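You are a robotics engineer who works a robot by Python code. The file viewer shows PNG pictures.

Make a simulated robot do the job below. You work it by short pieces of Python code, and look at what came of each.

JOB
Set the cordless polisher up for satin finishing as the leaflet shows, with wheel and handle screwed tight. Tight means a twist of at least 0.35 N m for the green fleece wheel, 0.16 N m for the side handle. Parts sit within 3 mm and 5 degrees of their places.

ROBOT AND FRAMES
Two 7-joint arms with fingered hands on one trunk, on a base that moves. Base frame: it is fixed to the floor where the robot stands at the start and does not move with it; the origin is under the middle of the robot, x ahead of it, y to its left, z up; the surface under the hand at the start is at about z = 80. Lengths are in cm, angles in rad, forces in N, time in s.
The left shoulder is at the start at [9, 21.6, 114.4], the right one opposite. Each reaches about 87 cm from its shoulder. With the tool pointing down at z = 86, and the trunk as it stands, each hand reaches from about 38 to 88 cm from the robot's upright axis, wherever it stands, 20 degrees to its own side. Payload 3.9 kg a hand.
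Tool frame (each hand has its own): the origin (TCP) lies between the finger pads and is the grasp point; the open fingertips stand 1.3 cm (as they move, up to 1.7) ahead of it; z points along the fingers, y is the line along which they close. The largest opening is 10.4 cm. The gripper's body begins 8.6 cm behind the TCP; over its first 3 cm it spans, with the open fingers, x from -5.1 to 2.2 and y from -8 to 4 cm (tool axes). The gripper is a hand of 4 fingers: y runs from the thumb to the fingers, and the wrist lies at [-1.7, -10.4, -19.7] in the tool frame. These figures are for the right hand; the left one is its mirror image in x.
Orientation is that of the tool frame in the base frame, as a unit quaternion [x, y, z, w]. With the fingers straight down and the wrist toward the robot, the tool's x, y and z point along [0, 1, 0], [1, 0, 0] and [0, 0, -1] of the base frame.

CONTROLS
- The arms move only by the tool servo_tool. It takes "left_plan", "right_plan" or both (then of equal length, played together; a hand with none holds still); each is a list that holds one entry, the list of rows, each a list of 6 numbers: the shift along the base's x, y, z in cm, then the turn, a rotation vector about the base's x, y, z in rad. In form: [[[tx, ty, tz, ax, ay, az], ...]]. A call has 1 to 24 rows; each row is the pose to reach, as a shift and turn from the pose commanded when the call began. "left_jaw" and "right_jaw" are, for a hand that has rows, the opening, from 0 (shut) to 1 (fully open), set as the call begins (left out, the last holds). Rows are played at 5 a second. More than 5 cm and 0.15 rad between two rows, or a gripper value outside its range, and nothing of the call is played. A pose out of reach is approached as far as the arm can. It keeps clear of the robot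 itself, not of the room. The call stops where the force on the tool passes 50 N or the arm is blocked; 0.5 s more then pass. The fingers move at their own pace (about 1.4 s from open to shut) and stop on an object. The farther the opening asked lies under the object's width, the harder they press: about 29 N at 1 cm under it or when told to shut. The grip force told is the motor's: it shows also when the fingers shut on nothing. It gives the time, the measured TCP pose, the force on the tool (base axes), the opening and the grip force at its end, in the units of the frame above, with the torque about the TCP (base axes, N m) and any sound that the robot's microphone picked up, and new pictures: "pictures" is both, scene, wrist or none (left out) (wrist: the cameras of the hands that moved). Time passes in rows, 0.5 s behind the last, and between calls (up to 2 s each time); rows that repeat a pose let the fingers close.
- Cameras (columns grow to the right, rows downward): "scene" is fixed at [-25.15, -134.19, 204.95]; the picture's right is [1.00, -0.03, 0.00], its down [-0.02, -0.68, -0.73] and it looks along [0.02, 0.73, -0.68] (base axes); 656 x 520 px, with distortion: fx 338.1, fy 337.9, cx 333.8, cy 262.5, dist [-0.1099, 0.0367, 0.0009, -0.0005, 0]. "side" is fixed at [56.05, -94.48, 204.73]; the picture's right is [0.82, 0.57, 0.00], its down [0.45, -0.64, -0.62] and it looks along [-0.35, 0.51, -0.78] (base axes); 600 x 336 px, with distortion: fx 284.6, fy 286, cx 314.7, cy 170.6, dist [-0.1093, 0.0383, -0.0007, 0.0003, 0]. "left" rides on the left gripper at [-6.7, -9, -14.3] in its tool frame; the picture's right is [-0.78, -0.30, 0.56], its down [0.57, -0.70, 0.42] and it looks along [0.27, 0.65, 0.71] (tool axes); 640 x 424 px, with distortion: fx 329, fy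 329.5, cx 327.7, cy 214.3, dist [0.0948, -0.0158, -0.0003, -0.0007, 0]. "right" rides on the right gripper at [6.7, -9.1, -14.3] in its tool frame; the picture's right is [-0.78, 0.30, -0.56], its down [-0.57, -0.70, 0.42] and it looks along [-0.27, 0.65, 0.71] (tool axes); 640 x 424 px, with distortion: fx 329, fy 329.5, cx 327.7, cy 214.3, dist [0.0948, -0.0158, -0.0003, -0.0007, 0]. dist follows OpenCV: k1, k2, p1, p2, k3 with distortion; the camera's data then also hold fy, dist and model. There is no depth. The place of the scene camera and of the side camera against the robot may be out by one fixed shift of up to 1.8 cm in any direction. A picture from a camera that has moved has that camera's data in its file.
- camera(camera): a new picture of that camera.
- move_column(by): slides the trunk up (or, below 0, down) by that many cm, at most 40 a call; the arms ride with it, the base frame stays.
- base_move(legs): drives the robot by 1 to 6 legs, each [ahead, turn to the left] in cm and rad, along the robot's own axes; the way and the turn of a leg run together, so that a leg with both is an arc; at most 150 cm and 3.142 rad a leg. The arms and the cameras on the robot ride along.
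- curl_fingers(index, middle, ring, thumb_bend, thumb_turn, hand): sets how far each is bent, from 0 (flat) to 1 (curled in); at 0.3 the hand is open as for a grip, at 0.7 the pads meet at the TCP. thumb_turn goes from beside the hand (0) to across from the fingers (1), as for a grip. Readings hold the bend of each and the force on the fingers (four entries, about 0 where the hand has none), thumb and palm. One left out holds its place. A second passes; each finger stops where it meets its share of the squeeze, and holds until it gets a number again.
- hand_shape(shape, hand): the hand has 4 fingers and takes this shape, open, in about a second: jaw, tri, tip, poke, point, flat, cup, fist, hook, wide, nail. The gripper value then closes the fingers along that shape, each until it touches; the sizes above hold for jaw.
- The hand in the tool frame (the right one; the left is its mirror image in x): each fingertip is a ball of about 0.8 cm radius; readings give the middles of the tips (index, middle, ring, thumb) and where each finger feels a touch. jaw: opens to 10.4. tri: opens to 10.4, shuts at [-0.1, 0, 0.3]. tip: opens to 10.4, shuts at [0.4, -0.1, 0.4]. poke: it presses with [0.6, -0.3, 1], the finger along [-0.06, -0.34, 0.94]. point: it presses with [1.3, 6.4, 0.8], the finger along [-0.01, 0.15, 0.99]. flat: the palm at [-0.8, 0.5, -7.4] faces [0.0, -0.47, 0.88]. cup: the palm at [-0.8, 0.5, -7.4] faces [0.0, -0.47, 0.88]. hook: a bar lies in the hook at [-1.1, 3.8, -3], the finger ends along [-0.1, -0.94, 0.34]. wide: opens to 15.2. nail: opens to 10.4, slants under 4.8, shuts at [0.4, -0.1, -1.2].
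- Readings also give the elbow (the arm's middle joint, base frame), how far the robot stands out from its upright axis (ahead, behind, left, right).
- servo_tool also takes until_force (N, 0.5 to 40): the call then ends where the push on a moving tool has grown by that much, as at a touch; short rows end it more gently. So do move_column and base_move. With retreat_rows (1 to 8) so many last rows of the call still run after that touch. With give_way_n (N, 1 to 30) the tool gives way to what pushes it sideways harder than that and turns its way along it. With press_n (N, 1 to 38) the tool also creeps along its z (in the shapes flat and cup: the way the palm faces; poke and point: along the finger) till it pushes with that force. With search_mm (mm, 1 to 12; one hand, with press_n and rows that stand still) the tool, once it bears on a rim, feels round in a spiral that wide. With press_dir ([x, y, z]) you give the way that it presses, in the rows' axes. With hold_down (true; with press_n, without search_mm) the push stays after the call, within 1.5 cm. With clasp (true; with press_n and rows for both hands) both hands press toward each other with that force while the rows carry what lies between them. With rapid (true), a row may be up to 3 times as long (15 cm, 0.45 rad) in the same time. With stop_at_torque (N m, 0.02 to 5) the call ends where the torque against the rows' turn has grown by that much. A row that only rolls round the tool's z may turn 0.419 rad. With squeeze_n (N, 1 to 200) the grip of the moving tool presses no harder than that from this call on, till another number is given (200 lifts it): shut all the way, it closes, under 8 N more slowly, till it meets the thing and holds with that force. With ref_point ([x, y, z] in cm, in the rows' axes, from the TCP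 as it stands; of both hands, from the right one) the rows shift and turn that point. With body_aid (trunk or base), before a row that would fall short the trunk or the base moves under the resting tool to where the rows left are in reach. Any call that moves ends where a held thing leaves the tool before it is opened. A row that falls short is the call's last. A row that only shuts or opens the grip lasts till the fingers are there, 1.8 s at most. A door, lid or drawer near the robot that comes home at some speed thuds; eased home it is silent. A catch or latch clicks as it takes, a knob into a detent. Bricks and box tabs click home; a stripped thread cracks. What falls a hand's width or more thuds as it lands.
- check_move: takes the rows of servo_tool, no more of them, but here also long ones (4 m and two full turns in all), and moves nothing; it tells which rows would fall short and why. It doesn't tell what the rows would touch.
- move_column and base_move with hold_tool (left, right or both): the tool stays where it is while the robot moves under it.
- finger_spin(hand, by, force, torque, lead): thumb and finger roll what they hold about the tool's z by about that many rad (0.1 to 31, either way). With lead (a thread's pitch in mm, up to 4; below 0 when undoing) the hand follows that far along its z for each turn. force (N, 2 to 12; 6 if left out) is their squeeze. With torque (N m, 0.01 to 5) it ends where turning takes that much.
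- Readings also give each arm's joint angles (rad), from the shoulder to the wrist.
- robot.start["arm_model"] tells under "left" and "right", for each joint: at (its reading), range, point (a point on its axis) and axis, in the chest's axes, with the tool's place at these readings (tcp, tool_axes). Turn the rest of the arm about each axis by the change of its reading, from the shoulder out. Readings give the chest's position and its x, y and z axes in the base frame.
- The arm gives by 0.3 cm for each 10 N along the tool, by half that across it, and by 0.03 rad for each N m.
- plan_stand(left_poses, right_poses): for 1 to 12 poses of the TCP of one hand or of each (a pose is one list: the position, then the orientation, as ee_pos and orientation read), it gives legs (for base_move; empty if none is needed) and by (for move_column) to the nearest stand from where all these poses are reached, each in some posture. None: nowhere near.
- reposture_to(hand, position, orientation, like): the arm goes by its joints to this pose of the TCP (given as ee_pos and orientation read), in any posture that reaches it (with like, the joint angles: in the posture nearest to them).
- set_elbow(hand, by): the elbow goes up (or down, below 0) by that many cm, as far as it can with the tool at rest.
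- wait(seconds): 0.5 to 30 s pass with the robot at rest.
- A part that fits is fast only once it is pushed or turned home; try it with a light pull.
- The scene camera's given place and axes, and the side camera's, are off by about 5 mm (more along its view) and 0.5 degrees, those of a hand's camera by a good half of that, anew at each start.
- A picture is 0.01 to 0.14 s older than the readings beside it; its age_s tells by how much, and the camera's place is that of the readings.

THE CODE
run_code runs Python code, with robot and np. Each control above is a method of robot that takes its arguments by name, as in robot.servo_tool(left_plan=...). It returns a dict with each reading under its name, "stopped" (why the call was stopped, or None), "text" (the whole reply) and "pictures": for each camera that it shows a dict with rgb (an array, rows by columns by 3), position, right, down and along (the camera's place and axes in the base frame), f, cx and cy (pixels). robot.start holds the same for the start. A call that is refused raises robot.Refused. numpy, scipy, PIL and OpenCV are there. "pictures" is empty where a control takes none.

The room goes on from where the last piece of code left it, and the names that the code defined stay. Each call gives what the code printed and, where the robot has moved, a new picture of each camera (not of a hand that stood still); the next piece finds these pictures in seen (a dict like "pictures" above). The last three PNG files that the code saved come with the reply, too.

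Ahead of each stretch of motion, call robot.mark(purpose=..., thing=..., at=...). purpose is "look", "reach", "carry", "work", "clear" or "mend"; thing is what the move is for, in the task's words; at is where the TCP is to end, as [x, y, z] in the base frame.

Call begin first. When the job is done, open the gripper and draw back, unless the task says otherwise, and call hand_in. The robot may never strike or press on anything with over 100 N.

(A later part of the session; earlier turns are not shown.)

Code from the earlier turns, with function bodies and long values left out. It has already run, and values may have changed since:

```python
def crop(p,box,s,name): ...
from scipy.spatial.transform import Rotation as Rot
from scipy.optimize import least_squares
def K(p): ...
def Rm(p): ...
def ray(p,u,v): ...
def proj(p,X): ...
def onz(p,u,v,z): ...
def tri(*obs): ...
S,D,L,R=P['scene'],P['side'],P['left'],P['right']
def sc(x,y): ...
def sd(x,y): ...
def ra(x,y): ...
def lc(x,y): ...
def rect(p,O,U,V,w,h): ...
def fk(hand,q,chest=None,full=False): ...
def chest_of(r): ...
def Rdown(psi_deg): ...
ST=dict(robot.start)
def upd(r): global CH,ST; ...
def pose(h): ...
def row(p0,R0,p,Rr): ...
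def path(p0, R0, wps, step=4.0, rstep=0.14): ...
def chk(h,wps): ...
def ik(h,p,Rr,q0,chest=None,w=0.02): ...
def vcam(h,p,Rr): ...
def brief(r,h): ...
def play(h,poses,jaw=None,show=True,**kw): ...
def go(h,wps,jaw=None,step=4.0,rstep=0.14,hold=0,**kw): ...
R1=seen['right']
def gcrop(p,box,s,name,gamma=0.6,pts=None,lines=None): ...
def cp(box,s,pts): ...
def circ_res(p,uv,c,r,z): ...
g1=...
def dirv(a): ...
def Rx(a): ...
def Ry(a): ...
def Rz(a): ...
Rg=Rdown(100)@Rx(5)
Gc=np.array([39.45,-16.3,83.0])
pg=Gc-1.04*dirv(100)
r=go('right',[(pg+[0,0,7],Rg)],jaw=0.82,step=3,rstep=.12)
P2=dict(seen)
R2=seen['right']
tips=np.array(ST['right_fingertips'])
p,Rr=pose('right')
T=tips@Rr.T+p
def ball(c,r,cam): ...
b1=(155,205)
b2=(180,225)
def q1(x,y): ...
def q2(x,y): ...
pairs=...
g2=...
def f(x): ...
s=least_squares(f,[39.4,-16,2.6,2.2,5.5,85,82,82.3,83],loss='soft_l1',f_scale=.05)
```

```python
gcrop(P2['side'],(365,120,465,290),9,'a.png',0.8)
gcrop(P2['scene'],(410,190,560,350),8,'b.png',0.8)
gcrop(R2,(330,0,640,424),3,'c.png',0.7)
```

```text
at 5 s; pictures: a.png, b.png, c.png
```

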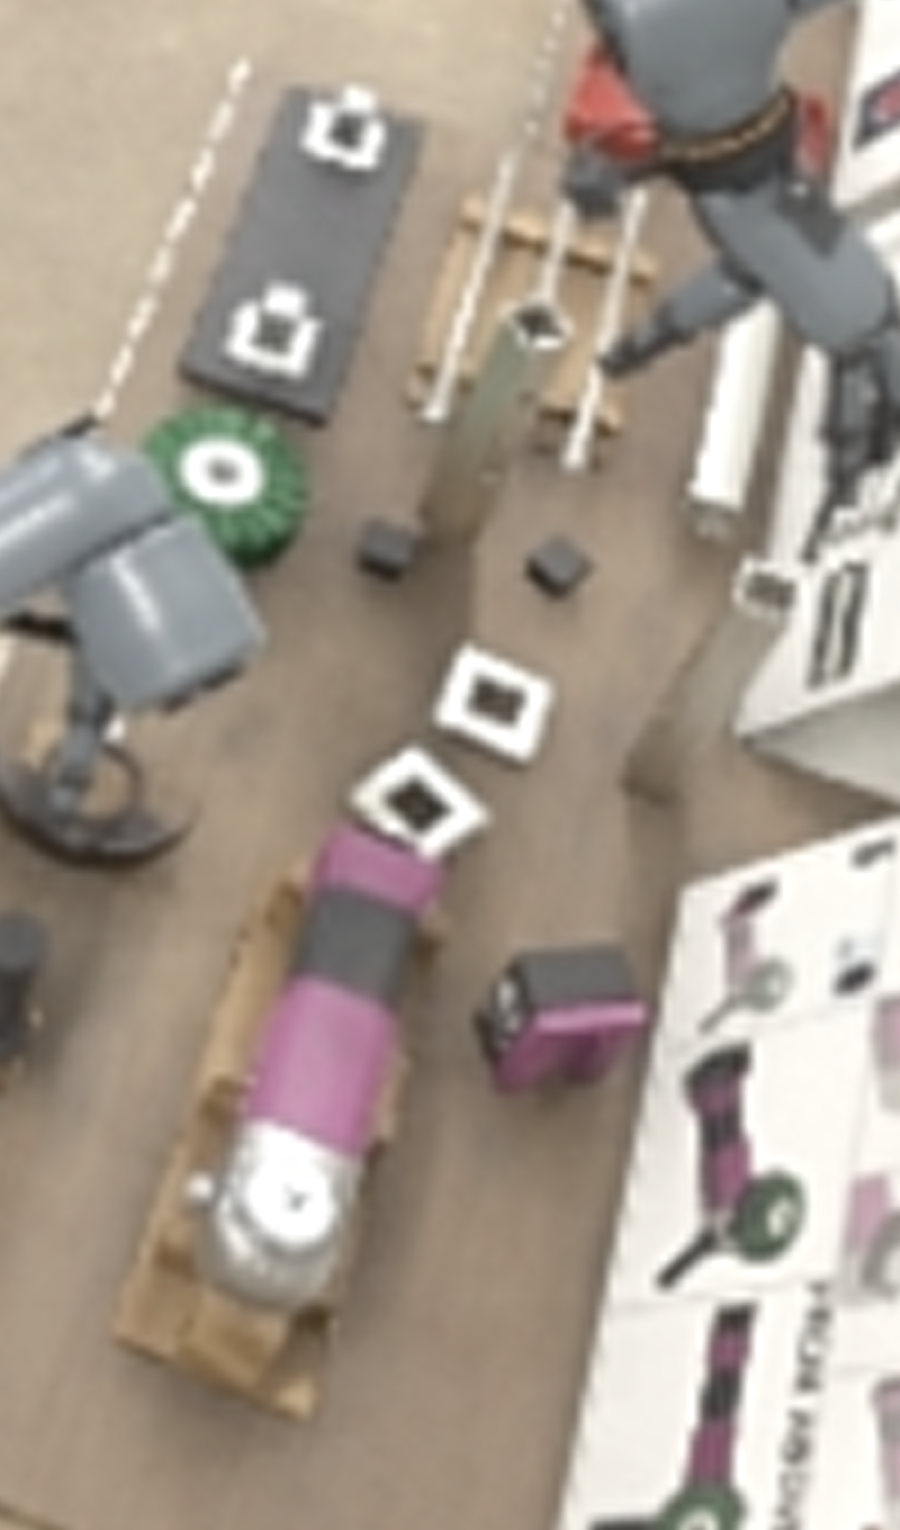

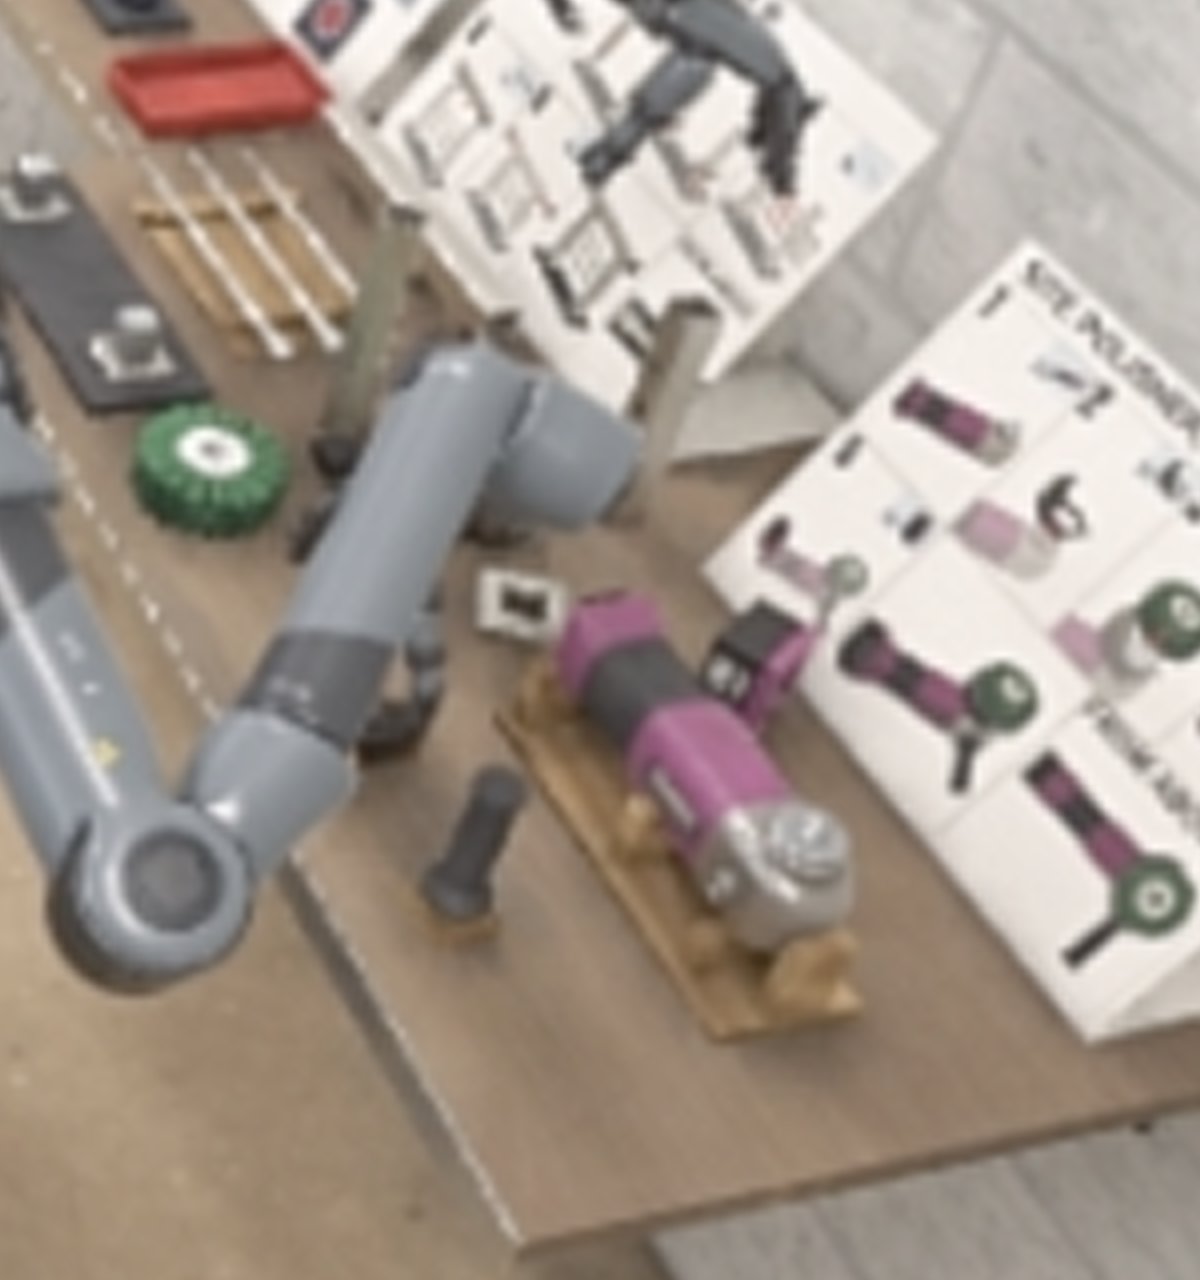

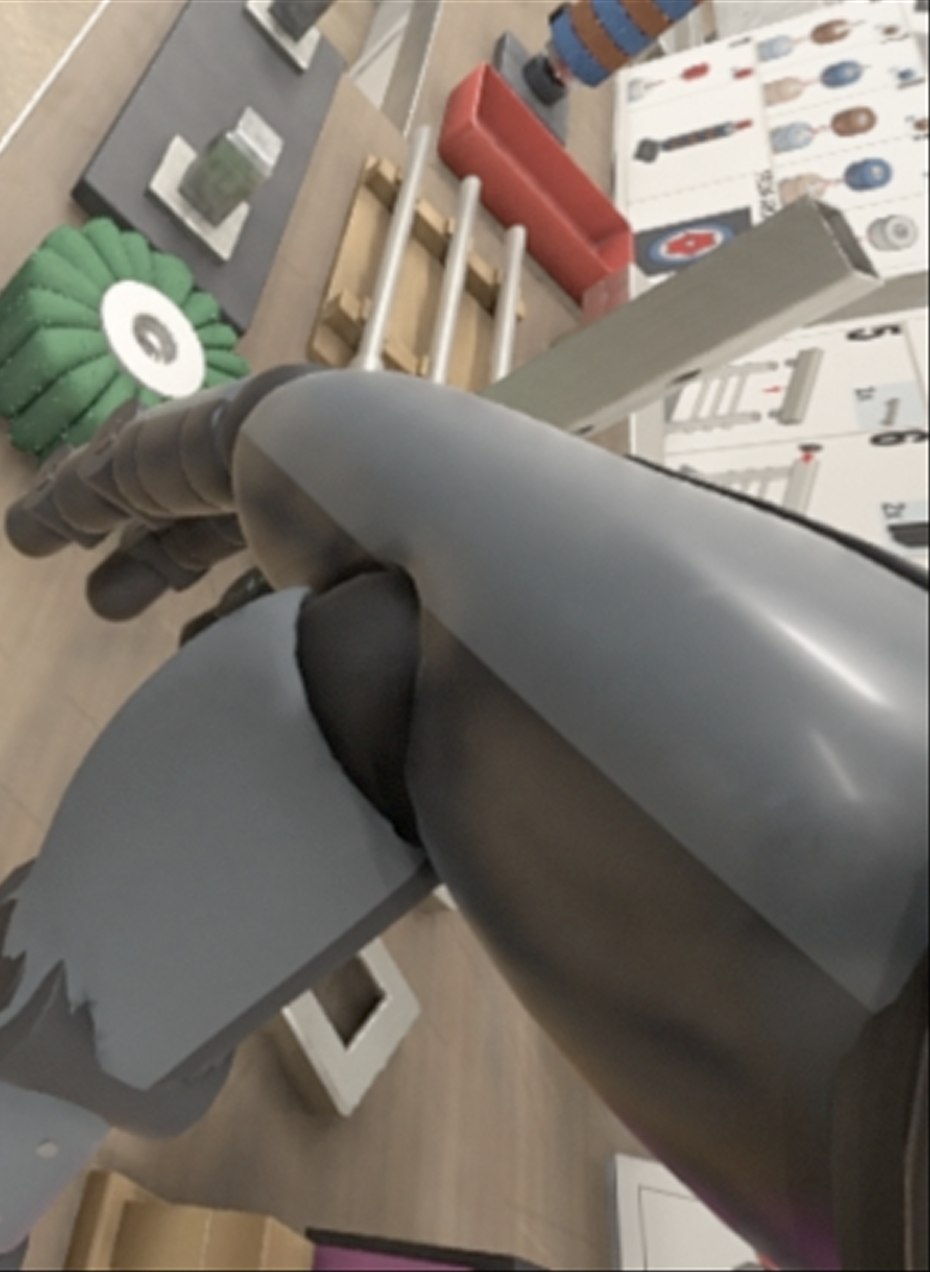

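```python
gcrop(R1,(180,0,460,180),5,'a.png',0.7)
gcrop(L,(320,160,640,424),4,'b.png',0.7)
gcrop(R,(0,30,300,350),4,'c.png',0.7)
```

```text
at 5 s; pictures: a.png, b.png, c.png
```

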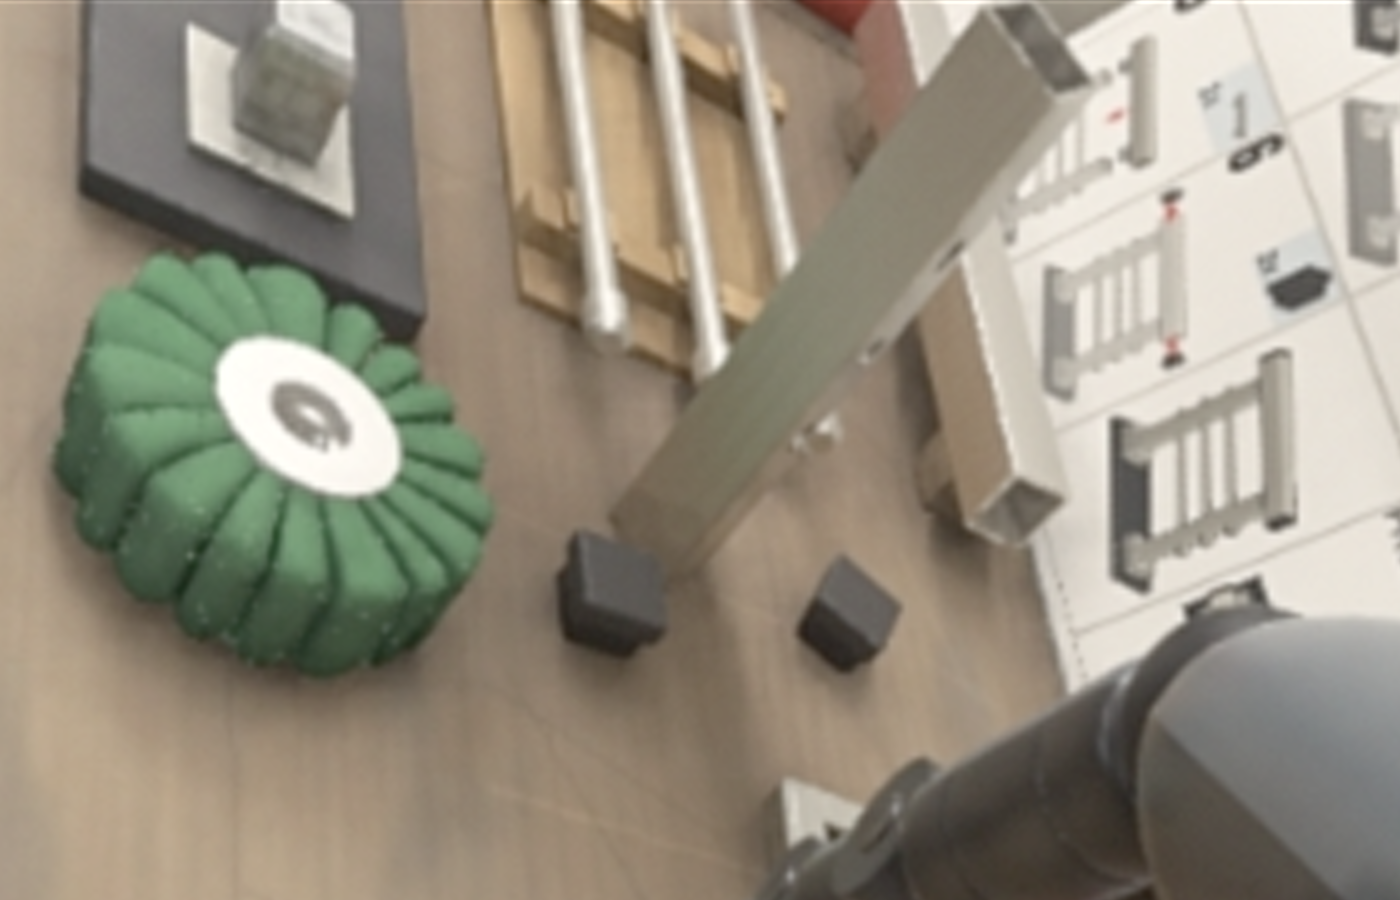

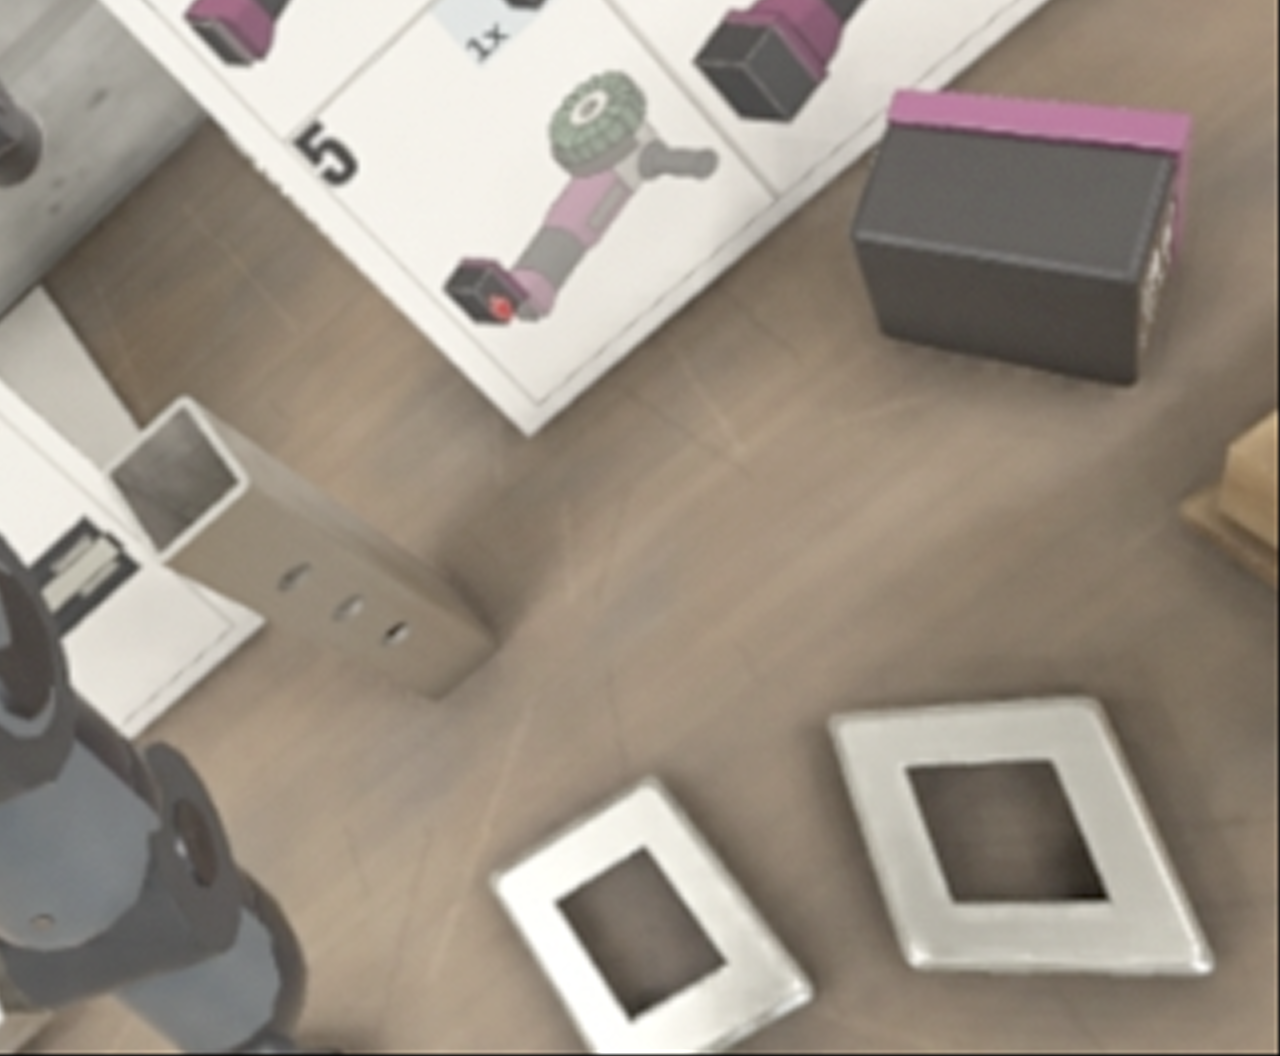

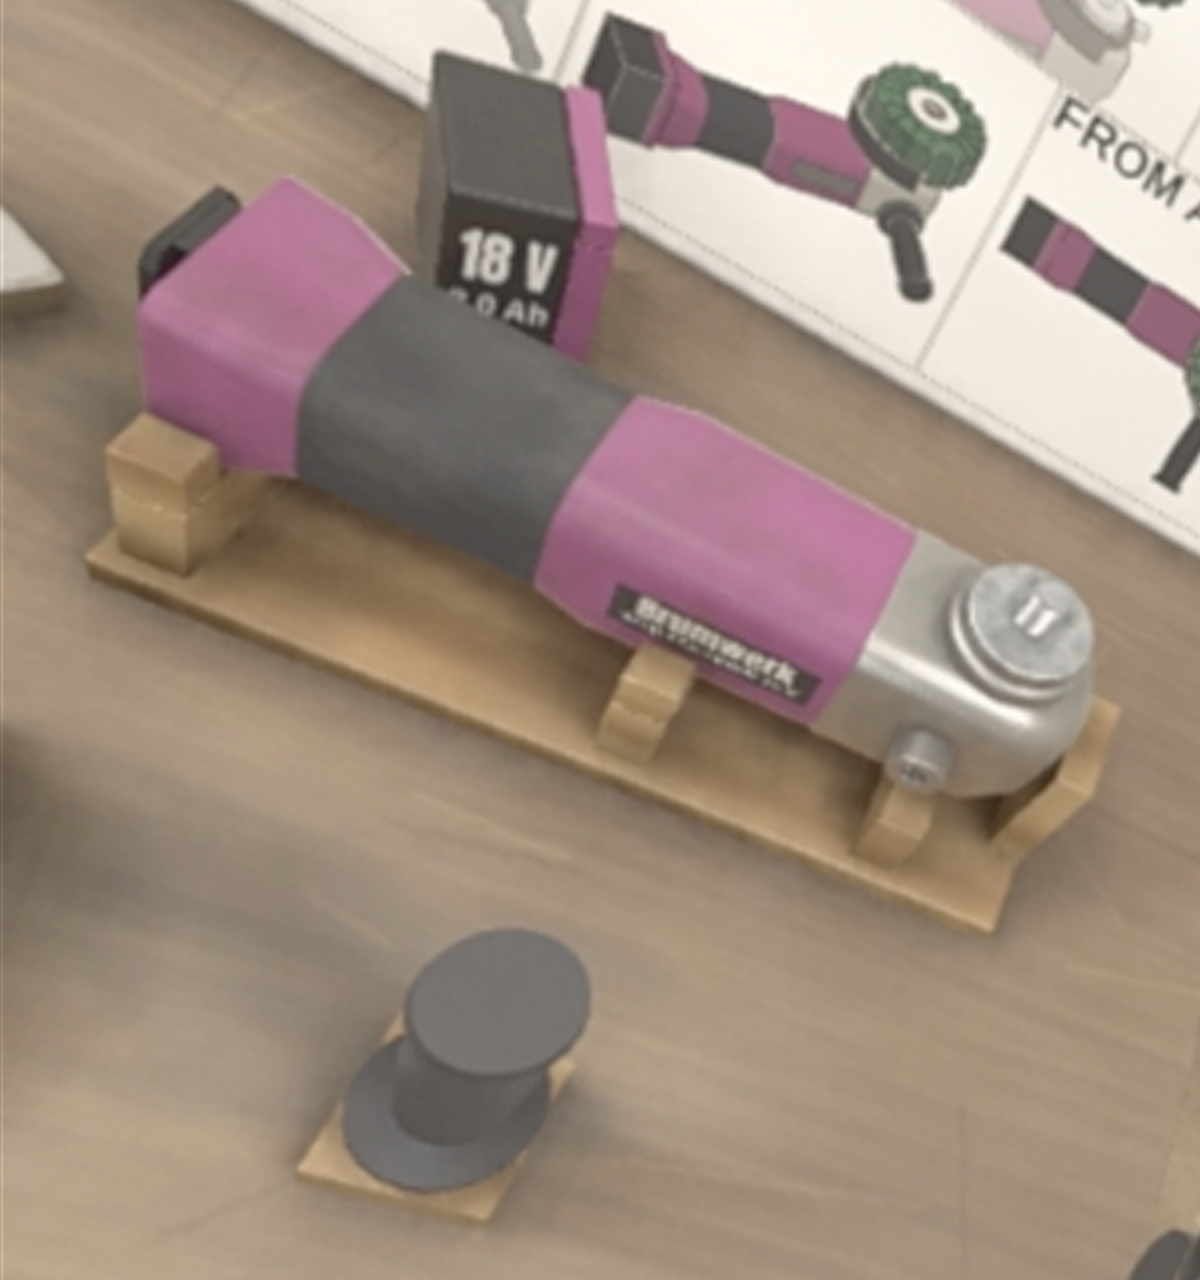

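```python
VIEWS={'S':(S,'scene'),'D':(D,'side'),'L0':(L,'left'),'R0':(R,'right'),'R1':(R1,'right'),'R2':(R2,'right')}
OBS={}
def add(view,box,s,**pts):
    for k,xy in pts.items(): OBS[(k,view)]=cp(box,s,xy)
add('D',(365,120),9,wheel=(222,470),plA=(183,370),plB=(328,412),tubeA=(540,326),tubeB=(766,588),flB=(494,703),flA=(420,805),flA_e=(488,820),flA_w=(350,800),flA_n=(414,745),flB_n=(470,645),
    cap1=(390,543),cap2=(560,560),lBL=(682,888),bFN=(116,1333),bFF=(312,1415),boss=(198,1188),fl=(290,1200),l2=(742,737),batB=(643,1003),batA=(537,1008),rod1=(432,412))
add('S',(410,190),8,wheel=(214,449),plA=(88,405),plB=(214,395),flA=(523,604),lBL=(704,570),lTL=(1026,240),bFN=(717,1035),bFF=(862,1005),bRN=(497,712),boss=(722,888),htop=(500,790),lBR=(1090,1042),fl=(806,842),tubeB=(692,308),rod1=(282,352))
add('R2',(330,0),3,plA=(80,178),plB=(248,328),tubeA=(843,237),flA_s=(345,1113),flA_e=(419,1008),flAi_s=(347,1047),flAi_e=(385,994),lBL=(616,1155),bRN=(92,1172),sq1=(148,188),sq2=(224,260),sq3=(177,135))
add('R2',(310,60),7,wheel=(498,370))
add('R1',(180,40),9,wheel=(556,388))
add('R1',(180,0),5,plA=(85,163),plB=(424,315),tubeA=(1037,46),cap1=(622,578),cap2=(857,600),flB_n=(783,778),sq1=(190,142),sq2=(354,216),sq3=(187,24),rod1=(607,325))
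add('R1',(280,100),4,flA_w=(187,502),flA_s=(310,594),flAi_w=(233,492),flAi_s=(296,541),bRN=(134,728))
add('L0',(320,160),4,lBL=(531,436),tubeB=(175,476),flB=(640,933),flA=(1005,831),flA_e=(831,718),flA_s=(1097,698),flA_w=(1212,968),flA_n=(912,966),flAi_e=(906,768),flAi_s=(1053,759),flAi_w=(1111,904),l2=(264,622),batB=(895,91),batA=(1188,117),batC=(1140,276),batD=(853,233))
add('L0',(290,0),3.5,lTL=(7,361))
add('R0',(0,30),4,flA_s=(65,279),bRN=(86,558),bFN=(993,927),boss=(914,772),fl=(1029,622),htop=(497,1001),batA=(617,225),batB=(598,90),batC=(450,188),batD=(436,51))
add('R0',(0,40),4,lBR=(1221,521))
add('R1',b1,9,tab1=(628,95),tab2=(725,103),blk1=(305,175),blk2=(962,250),hornL=(148,392),ring=(663,432),hornR=(1253,475),tabc=(678,145))
add('R2',b2,7,tab1=(805,113),tab2=(882,167),blk1=(483,52),blk2=(1030,415),hornL=(197,150),ring=(672,464),tabc=(822,185))
add('D',(355,190),25,ring=(505,420),tabc=(550,268));add('S',(440,265),24,hornR=(598,208),ring=(318,305))
add('D',(355,190),25,hornR=(795,490))
def corr(p,d6):
    c=dict(p);M=Rm(p);c['position']=np.array(p['position'])+M.T@d6[:3]
    M2=Rot.from_rotvec(d6[3:]).as_matrix()@M;c['right'],c['down'],c['along']=M2;return c
def fproj(p,X):
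    c=(np.atleast_2d(X)-p['position'])@Rm(p).T;x=c[:,0]/c[:,2];y=c[:,1]/c[:,2];k1,k2,p1,p2,k3=p['dist'];r=x*x+y*y;g=1+k1*r+k2*r*r
    return np.c_[p['f']*(x*g+2*p1*x*y+p2*(r+2*x*x))+p['cx'],p['fy']*(y*g+p1*(r+2*y*y)+2*p2*x*y)+p['cy']]
def BA(verbose=True,extra=None):
    global CV,PT,MOUNT
    names=sorted({k for k,v in OBS if sum(1 for a,b in OBS if a==k)>1});vs=list(VIEWS);ms=['scene','side','left','right']
    X0=np.array([tri(*[(VIEWS[v][0],*uv) for (k,v),uv in OBS.items() if k==n])[0] for n in names])
    byv={v:[(names.index(k),uv) for (k,w),uv in OBS.items() if w==v and k in names] for v in vs}
    nv=len(vs)
    def un(x):
        m=x[:24].reshape(4,6);sh=x[24:27];e=x[27:27+6*nv].reshape(nv,6);X=x[27+6*nv:].reshape(-1,3);cv={}
        for i,v in enumerate(vs):
            p,mm=VIEWS[v];c=corr(p,m[ms.index(mm)]+e[i])
            if mm in('scene','side'):c['position']=c['position']+sh
            cv[v]=c
        return m,sh,e,X,cv
    def f(x):
        m,sh,e,X,cv=un(x);o=[]
        for v in vs:
            if not byv[v]:continue
            r=(fproj(cv[v],X[[i for i,_ in byv[v]]])-np.array([u for _,u in byv[v]])).ravel()/0.45
            o.append(np.sign(r)*np.sqrt(2*4*(np.sqrt(1+r*r/4)-1)))
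        o+=[(m[:2]/[.35,.35,.6,.006,.006,.006]).ravel(),(m[2:]/[.18,.18,.3,.0035,.0035,.0035]).ravel(),sh/.8,(e/[.05,.05,.05,.0015,.0015,.0015]).ravel()]
        if extra:o.append(extra(dict(zip(names,X)),cv))
        return np.concatenate(o)
    s=least_squares(f,np.r_[np.zeros(27+6*nv),X0.ravel()],x_scale='jac')
    m,sh,e,X,CV=un(s.x);PT=dict(zip(names,X));MOUNT=dict(zip(ms,m));MOUNT['sh']=sh
    C=np.linalg.inv(s.jac.T@s.jac);sg=np.sqrt(np.diag(C))
    print('cost',s.cost,len(s.fun)-len(s.x));
    for k in ms:print(k,MOUNT[k][:3],np.degrees(MOUNT[k][3:]))
    print('shift',sh,'right sig',sg[18:21],np.degrees(sg[21:24]))
    for i,n in enumerate(names):
        rs={v:round(float(np.linalg.norm(fproj(CV[v],X[i])[0]-uv)),1) for (k,v),uv in OBS.items() if k==n}
        if verbose is True or n in (verbose or []) or max(rs.values())>1.5:print(n,X[i],sg[27+6*nv+3*i:30+6*nv+3*i],rs)
BA()
```

```text
cost 63.41595295633815 99
scene [-0.07  0.05 -0.31] [ 0.17 -0.13 -0.07]
side [0.19 0.08 0.03] [ 0.04 -0.12 -0.04]
left [ 0.06  0.13 -0.12] [-0.06 -0.01 -0.09]
right [0.28 0.19 0.02] [0.07 0.1  0.06]
shift [ 0.56 -0.24 -0.09] right sig [0.11 0.12 0.17] [0.14 0.14 0.13]
bFF [ 65.36 -41.49  81.11] [0.28 0.33 0.59] {'D': 0.2, 'S': 0.2}
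bFN [ 55.55 -43.23  81.25] [0.18 0.12 0.36] {'D': 0.2, 'S': 0.2, 'R0': 0.1}
bRN [ 50.73 -16.86  81.17] [0.2  0.16 0.4 ] {'S': 0.2, 'R2': 4.3, 'R1': 0.7, 'R0': 1.1}
batA [ 66.27 -20.    87.83] [0.19 0.12 0.27] {'D': 1.7, 'L0': 0.3, 'R0': 0.6}
batB [ 70.7  -16.43  87.83] [0.22 0.14 0.28] {'D': 1.2, 'L0': 0.3, 'R0': 0.5}
batC [ 63.57 -16.7   87.83] [0.18 0.13 0.27] {'L0': 0.4, 'R0': 0.5}
batD [ 67.9  -13.19  87.68] [0.2  0.14 0.28] {'L0': 0.4, 'R0': 0.4}
blk1 [ 35.6  -13.73  81.14] [0.11 0.32 0.64] {'R1': 0.0, 'R2': 0.0}
blk2 [ 43.56 -12.15  80.85] [0.77 1.18 2.09] {'R1': 0.2, 'R2': 0.1}
boss [ 55.47 -37.46  87.45] [0.19 0.11 0.34] {'D': 0.5, 'S': 0.7, 'R0': 0.3}
cap1 [47.37  8.74 82.09] [0.24 0.52 0.5 ] {'D': 0.2, 'R1': 0.1}
cap2 [56.54 13.45 82.02] [0.28 0.47 0.44] {'D': 0.1, 'R1': 0.0}
fl [ 59.58 -37.52  91.84] [0.21 0.11 0.31] {'D': 0.2, 'S': 0.7, 'R0': 0.2}
flA [55.91 -6.95 81.39] [0.16 0.16 0.37] {'D': 0.4, 'S': 0.1, 'L0': 0.0}
flA_e [59.52 -5.28 81.38] [0.17 0.16 0.28] {'D': 0.7, 'R2': 0.2, 'L0': 0.2}
flA_n [54.28 -3.26 81.21] [0.16 0.17 0.52] {'D': 0.1, 'L0': 0.0}
flA_s [ 57.55 -10.57  81.44] [0.16 0.14 0.28] {'R2': 0.5, 'R1': 0.0, 'L0': 0.1, 'R0': 0.4}
flA_w [52.35 -8.54 81.37] [0.14 0.15 0.29] {'D': 0.7, 'R1': 0.2, 'L0': 0.2}
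flAi_e [57.83 -6.02 81.53] [0.16 0.16 0.28] {'R2': 0.1, 'L0': 0.1}
flAi_s [56.77 -8.85 81.7 ] [0.16 0.15 0.28] {'R2': 0.2, 'R1': 0.1, 'L0': 0.2}
flAi_w [53.94 -7.77 81.79] [0.15 0.15 0.29] {'R1': 0.5, 'L0': 0.3}
flB [57.1   2.18 81.08] [0.18 0.22 0.58] {'D': 0.1, 'L0': 0.0}
flB_n [54.33  5.25 80.78] [0.27 0.42 0.46] {'D': 0.3, 'R1': 0.1}
hornL [ 34.28 -18.19  84.85] [0.09 0.17 0.44] {'R1': 0.4, 'R2': 0.2}
hornR [ 46.02 -16.17  84.92] [0.21 0.21 0.44] {'R1': 0.2, 'S': 0.3, 'D': 0.5}
htop [ 42.51 -32.84  91.55] [0.14 0.09 0.44] {'S': 0.1, 'R0': 0.0}
l2 [69.97  8.54 80.33] [0.3  0.29 0.59] {'D': 0.7, 'L0': 0.2}
lBL [70.56 -3.02 80.78] [0.23 0.18 0.3 ] {'D': 0.2, 'S': 0.3, 'R2': 0.1, 'L0': 0.1}
lBR [ 79.07 -44.14  80.25] [0.36 0.17 0.42] {'S': 0.0, 'R0': 0.0}
lTL [ 84.96  -0.43 106.85] [0.48 0.21 0.31] {'S': 0.0, 'L0': 0.0}
plA [30.6  14.85 81.05] [0.14 0.45 0.39] {'D': 0.5, 'S': 0.4, 'R2': 0.4, 'R1': 0.3}
plB [40.21 15.77 81.75] [0.16 0.5  0.4 ] {'D': 0.6, 'S': 0.6, 'R2': 0.3, 'R1': 0.3}
ring [ 40.03 -16.09  81.76] [0.14 0.21 0.49] {'R1': 0.9, 'R2': 0.5, 'D': 0.2, 'S': 1.2}
rod1 [45.86 18.86 82.67] [0.23 0.6  0.47] {'D': 0.5, 'S': 0.2, 'R1': 0.2}
sq1 [32.86 17.01 81.85] [0.14 0.63 0.46] {'R2': 0.0, 'R1': 0.0}
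sq2 [37.51 17.91 81.89] [0.17 0.7  0.49] {'R2': 0.5, 'R1': 0.6}
sq3 [31.99 21.93 81.86] [0.15 0.7  0.47] {'R2': 0.3, 'R1': 0.3}
tab1 [ 38.82 -11.77  81.66] [0.2  0.53 0.9 ] {'R1': 0.4, 'R2': 0.3}
tab2 [ 40.08 -11.27  81.21] [0.26 0.62 1.04] {'R1': 0.0, 'R2': 0.0}
tabc [ 39.39 -12.61  82.21] [0.16 0.35 0.62] {'R1': 0.4, 'R2': 0.4, 'D': 0.5}
tubeA [49.57 13.7  98.61] [0.2  0.33 0.24] {'D': 0.5, 'R2': 0.1, 'R1': 0.3}
tubeB [66.36  3.   98.89] [0.24 0.21 0.36] {'D': 0.0, 'S': 0.6, 'L0': 0.1}
wheel [37.05  6.19 84.16] [0.13 0.4  0.36] {'D': 0.3, 'S': 0.3, 'R2': 0.2, 'R1': 0.1}
at 5 s; pictures: none, as the robot has not moved
```

```python
OBS.pop(('bRN','R2'));OBS.pop(('ring','S'));BA(['ring','blk1','hornL','hornR','tabc'])
def f(x):
    c=x[:2];o=[]
    for p,g in((CV['R1'],g1),(CV['R2'],g2)):
        o+=[circ_res(p,g['ro'],c,x[2],x[8]),circ_res(p,g['ri'],c,x[3],x[8]),circ_res(p,g['wt'],c,x[4],x[5]),circ_res(p,g['wb'],c,x[4],x[6]),circ_res(p,g['fl'],c,x[4]-.25,x[7])]
    return np.concatenate(o)
s=least_squares(f,[39.4,-16,2.6,2.2,5.5,85,82,82.3,83],loss='soft_l1',f_scale=.05);print(s.x)
def circ(c,r,z,a0=0,a1=360,n=60):
    t=np.radians(np.linspace(a0,a1,n));return np.c_[c[0]+r*np.cos(t),c[1]+r*np.sin(t),np.full(n,z)]
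x=s.x;c=x[:2]
for z in(81.6,82,82.4):
  for v,bb,sc_,pts in(('R1',b1,9,[(628,95),(725,103),(732,195),(628,190)]),('R2',b2,7,[(805,113),(882,167),(842,250),(758,200)])):
    print(z,v,[((onz(CV[v],*uv,z)[:2]-c)@np.array([dirv(100)[:2],dirv(10)[:2]]).T).round(2).tolist() for uv in cp(bb,sc_,pts)])
ls=[circ(c,x[2],x[8]),circ(c,x[3],x[8]),circ(c,x[3],x[8]-.8),circ(c,x[4],x[5],-160,0),circ(c,x[4],x[8]-.6,-160,0)]
gcrop(CV['R1'],(155,205,305,320),7,'a.png',lines=ls)
gcrop(CV['R2'],(180,225,335,390),6,'b.png',0.5,lines=ls)
gcrop(CV['R0'],(200,150,290,240),12,'c.png',0.9)
```

```text
cost 37.980065029358336 95
scene [-0.06  0.06 -0.29] [ 0.16 -0.12 -0.05]
side [ 0.19  0.07 -0.01] [ 0.05 -0.09  0.04]
left [ 0.03  0.14 -0.13] [-0.08 -0.   -0.12]
right [ 0.2   0.15 -0.05] [0.07 0.03 0.05]
shift [ 0.63 -0.26 -0.09] right sig [0.12 0.12 0.17] [0.14 0.14 0.13]
batA [ 66.26 -19.95  87.89] [0.19 0.12 0.27] {'D': 1.6, 'L0': 0.3, 'R0': 0.6}
blk1 [ 35.52 -13.83  81.33] [0.11 0.32 0.63] {'R1': 0.1, 'R2': 0.1}
hornL [ 34.2  -18.28  85.05] [0.09 0.17 0.44] {'R1': 0.2, 'R2': 0.1}
hornR [ 46.01 -16.13  84.85] [0.21 0.21 0.44] {'R1': 0.1, 'S': 0.3, 'D': 0.5}
ring [ 40.05 -15.92  81.34] [0.16 0.26 0.61] {'R1': 0.8, 'R2': 0.5, 'D': 0.2}
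tabc [ 39.34 -12.57  82.13] [0.16 0.34 0.61] {'R1': 0.4, 'R2': 0.3, 'D': 0.5}
[ 39.97 -16.04   2.95   2.39   6.15  84.6   82.41  81.08  82.03]
81.6 R1 [[4.41, -0.46], [4.49, 0.74], [3.24, 0.82], [3.13, -0.45]]
81.6 R2 [[4.47, -0.43], [4.46, 0.74], [3.23, 0.73], [3.16, -0.46]]
82 R1 [[4.2, -0.6], [4.28, 0.59], [3.05, 0.67], [2.94, -0.59]]
82 R2 [[4.24, -0.54], [4.23, 0.61], [3.02, 0.6], [2.95, -0.57]]
82.4 R1 [[4.0, -0.73], [4.08, 0.44], [2.86, 0.52], [2.75, -0.72]]
82.4 R2 [[4.01, -0.65], [4.0, 0.47], [2.81, 0.47], [2.75, -0.68]]
at 5 s; pictures: a.png, b.png, c.png
```

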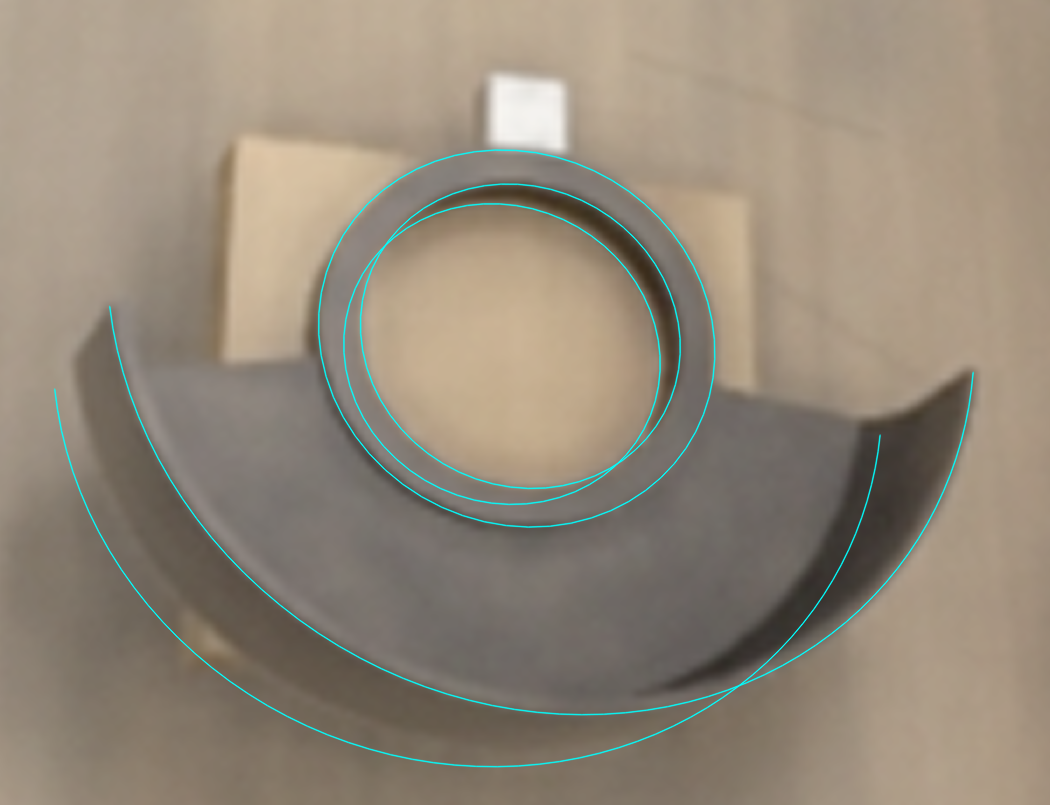

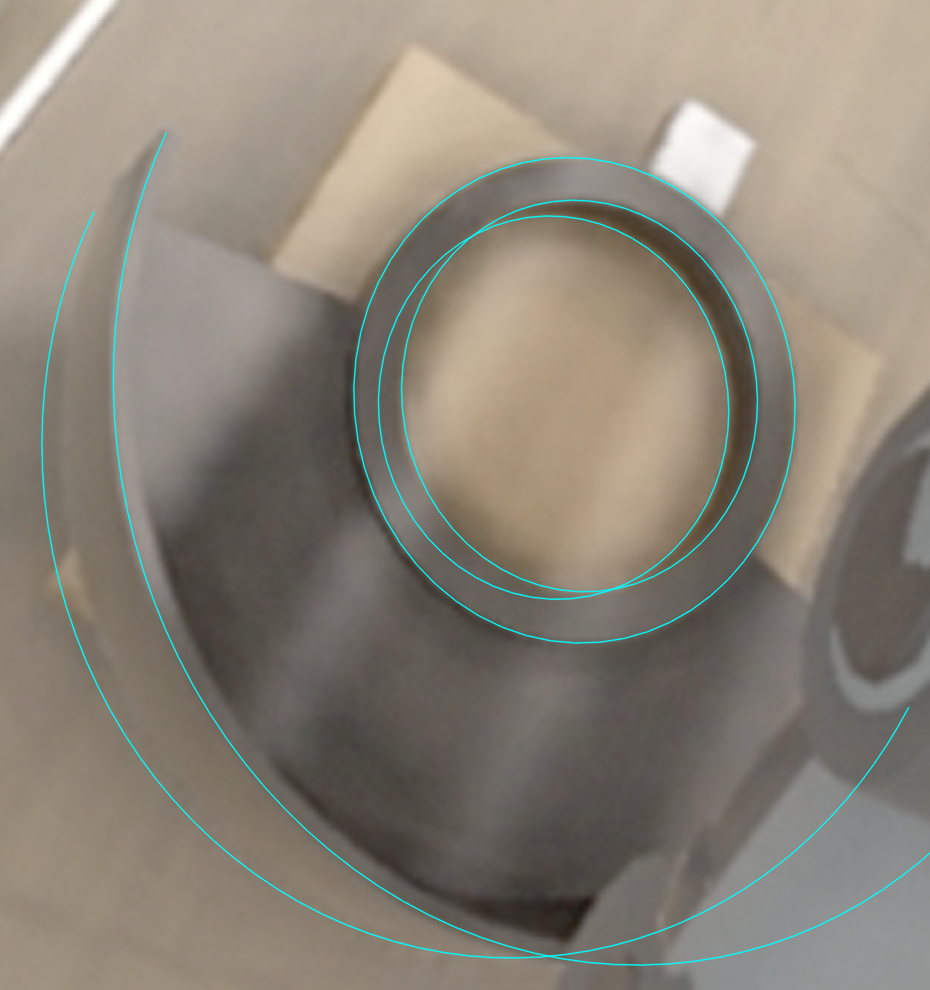

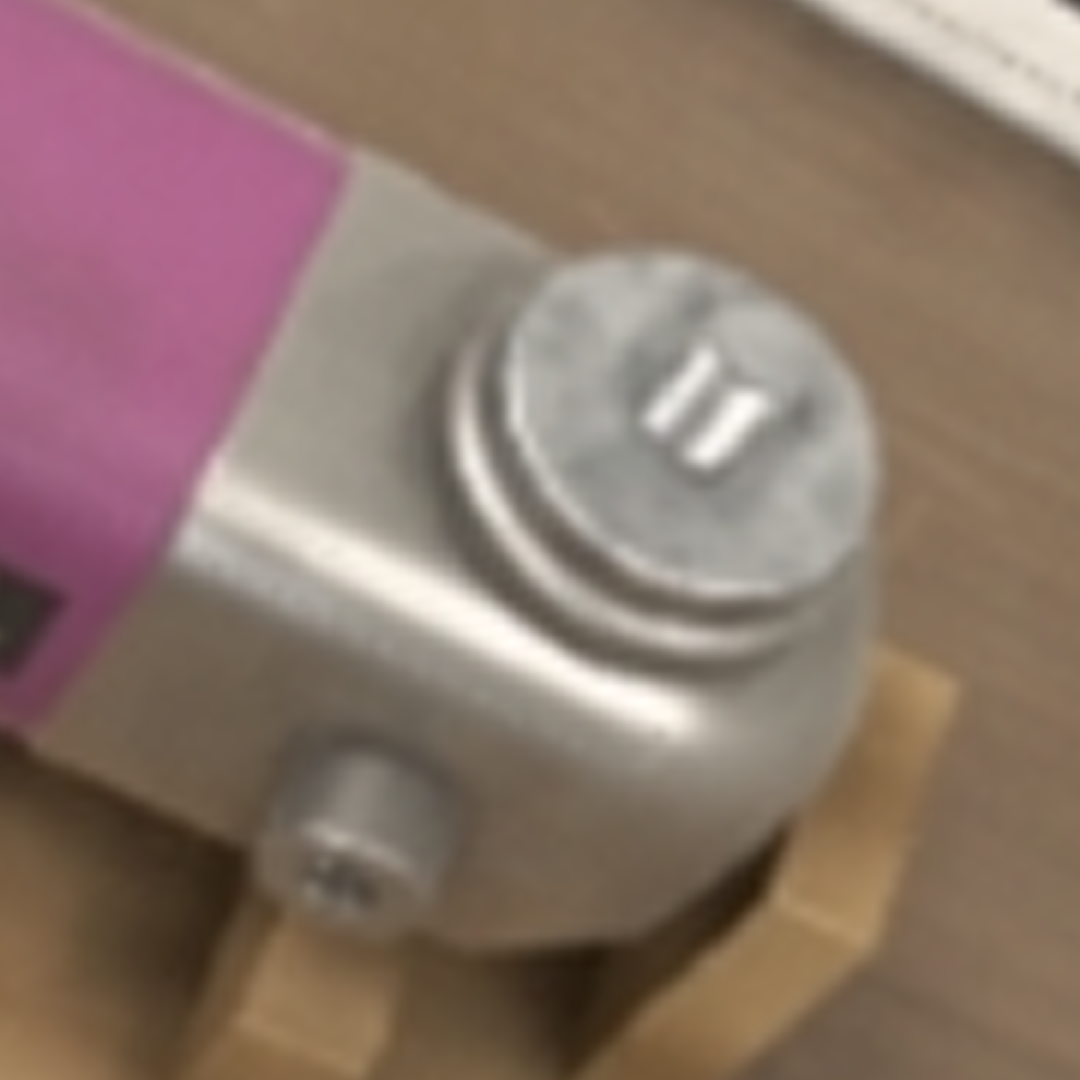

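```python
Gc=np.array([39.97,-16.04,82.03])
pg=Gc-1.07*dirv(100);pg[2]=82.62
robot.mark(purpose='reach',thing='guard',at=pg.round(1).tolist())
r=go('right',[(pg+[0,0,3],Rg),(pg,Rg)],step=1.5,until_force=6)
if not r['stopped']:
    r=play('right',[(pg,Rg)]*3,jaw=0.52,squeeze_n=20)
    print(r['text'])
```

```text
{'clock': 8.1, 'stopped': None, 'ee_pos': [40.24, -17.21, 82.44], 'force': [0.8, 0.1, 0.9], 'wrist_torque': [-0.02, 0.0, 0.0], 'opening': 12.32, 'grasp_force': 0.0, 'finger forces': [0.0, 0.0, 0.1, 0.0, 0.0, 0.1], 'joint angles': [0.22, 1.005, -0.333, 2.288, 1.513, -1.485, -0.834], 'elbow': [15.04, -45.85, 96.84]}
  yaw 100.0 z [0.018, -0.087, -0.996]
{'clock': 9.6, 'stopped': None, 'ee_pos': [40.39, -17.33, 82.82], 'force': [0.7, -2.8, 5.9], 'wrist_torque': [-0.17, -0.02, -0.02], 'opening': 11.06, 'grasp_force': 14.5, 'finger forces': [7.3, 3.0, 0.0, 0.1, 11.4, 0.0], 'joint angles': [0.223, 1.007, -0.33, 2.29, 1.515, -1.489, -0.831], 'elbow': [15.06, -45.86, 96.92]}
  yaw 99.7 z [0.024, -0.088, -0.996]
  | left_mean force: [-0.06, -0.11, -0.22]
  | right_mean force: [0.0, -0.82, 1.51]
  | right_touch: [[0.9, 4.14, 0.5], [-0.71, 5.02, 0.3], -, [0.16, -5.27, -1.2]]
clock: 9.6
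left_ee_pos: [60.64, 0.35, 111.23]
left_orientation: [0.707, 0.707, -0.001, 0.001]
left_force: [0.1, -0.6, -0.1]
left_mean force: [-0.06, -0.11, -0.22]
left_wrist_torque: [0.02, -0.02, -0.02]
left_opening: 10.35
left_grasp_force: 0.0
left_shape: jaw
left_bend: [0.3, 0.3, 0.3, 0.3, 0.98]
left_finger forces: [0.1, 0.0, 0.0, 0.0, 0.1, 0.1]
left_fingertips: [[-1.08, 5.89, 0.36], [1.09, 6.02, 0.43], [3.55, 6.03, 0.04], [-0.05, -5.98, 0.11]]
left_joint angles: [1.703, 0.819, -1.075, 1.422, -1.887, 1.525, -2.192]
left_elbow: [35.2, 31.55, 122.62]
right_ee_pos: [40.39, -17.33, 82.82]
right_orientation: [-0.085, 0.995, -0.045, 0.008]
right_force: [0.7, -2.8, 5.9]
right_mean force: [0.0, -0.82, 1.51]
right_wrist_torque: [-0.17, -0.02, -0.02]
right_opening: 11.06
right_grasp_force: 14.5
right_shape: wide
right_bend: [0.4, 0.39, 0.39, 0.0, 0.98]
right_finger forces: [7.3, 3.0, 0.0, 0.1, 11.4, 0.0]
right_fingertips: [[1.1, 4.48, 0.55], [-1.12, 4.78, 0.57], [-3.36, 4.8, -0.01], [-0.08, -6.62, -0.17]]
right_touch: [[0.9, 4.14, 0.5], [-0.71, 5.02, 0.3], -, [0.16, -5.27, -1.2]]
right_joint angles: [0.223, 1.007, -0.33, 2.29, 1.515, -1.489, -0.831]
right_elbow: [15.06, -45.86, 96.92]
right joints allow a turn about the tool's z of: [0.698, -2.967]
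trunk travel left (down, up): [-57.5, 36.5]
robot x, y, heading: [-0.03, -0.06, 0.002]
stands out: [68.3, 23.5, 38.8, 53.8]
chest position: [-0.0, -0.03, 112.18]
chest axes: [[1.0, -0.0003, 0.0003], [0.0003, 1.0, 0.0005], [-0.0003, -0.0005, 1.0]]
at 10 s; pictures: scene, right, side
```

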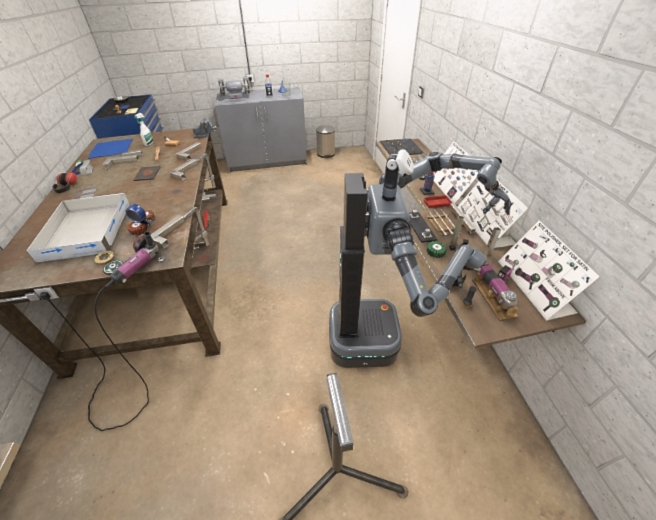

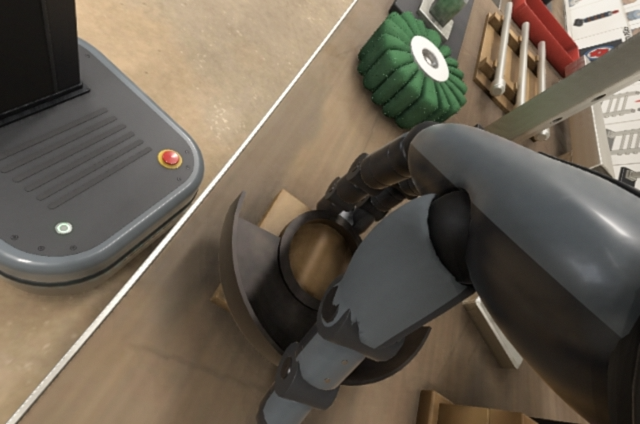

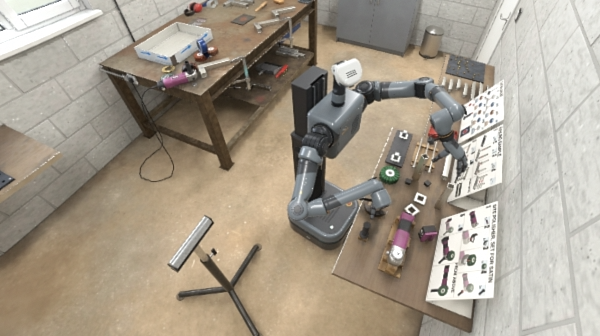

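```python
P3=dict(seen);R3=seen['right'];ST3=dict(ST)
def cR(p):return corr(p,MOUNT['right'])
def cL(p):return corr(p,MOUNT['left'])
gcrop(cR(R3),(205,150,445,424),4.5,'a.png',0.5,lines=ls)
gcrop(cR(R3),(305,165,395,255),11,'b.png',0.45)
```

```text
at 10 s; pictures: a.png, b.png
```

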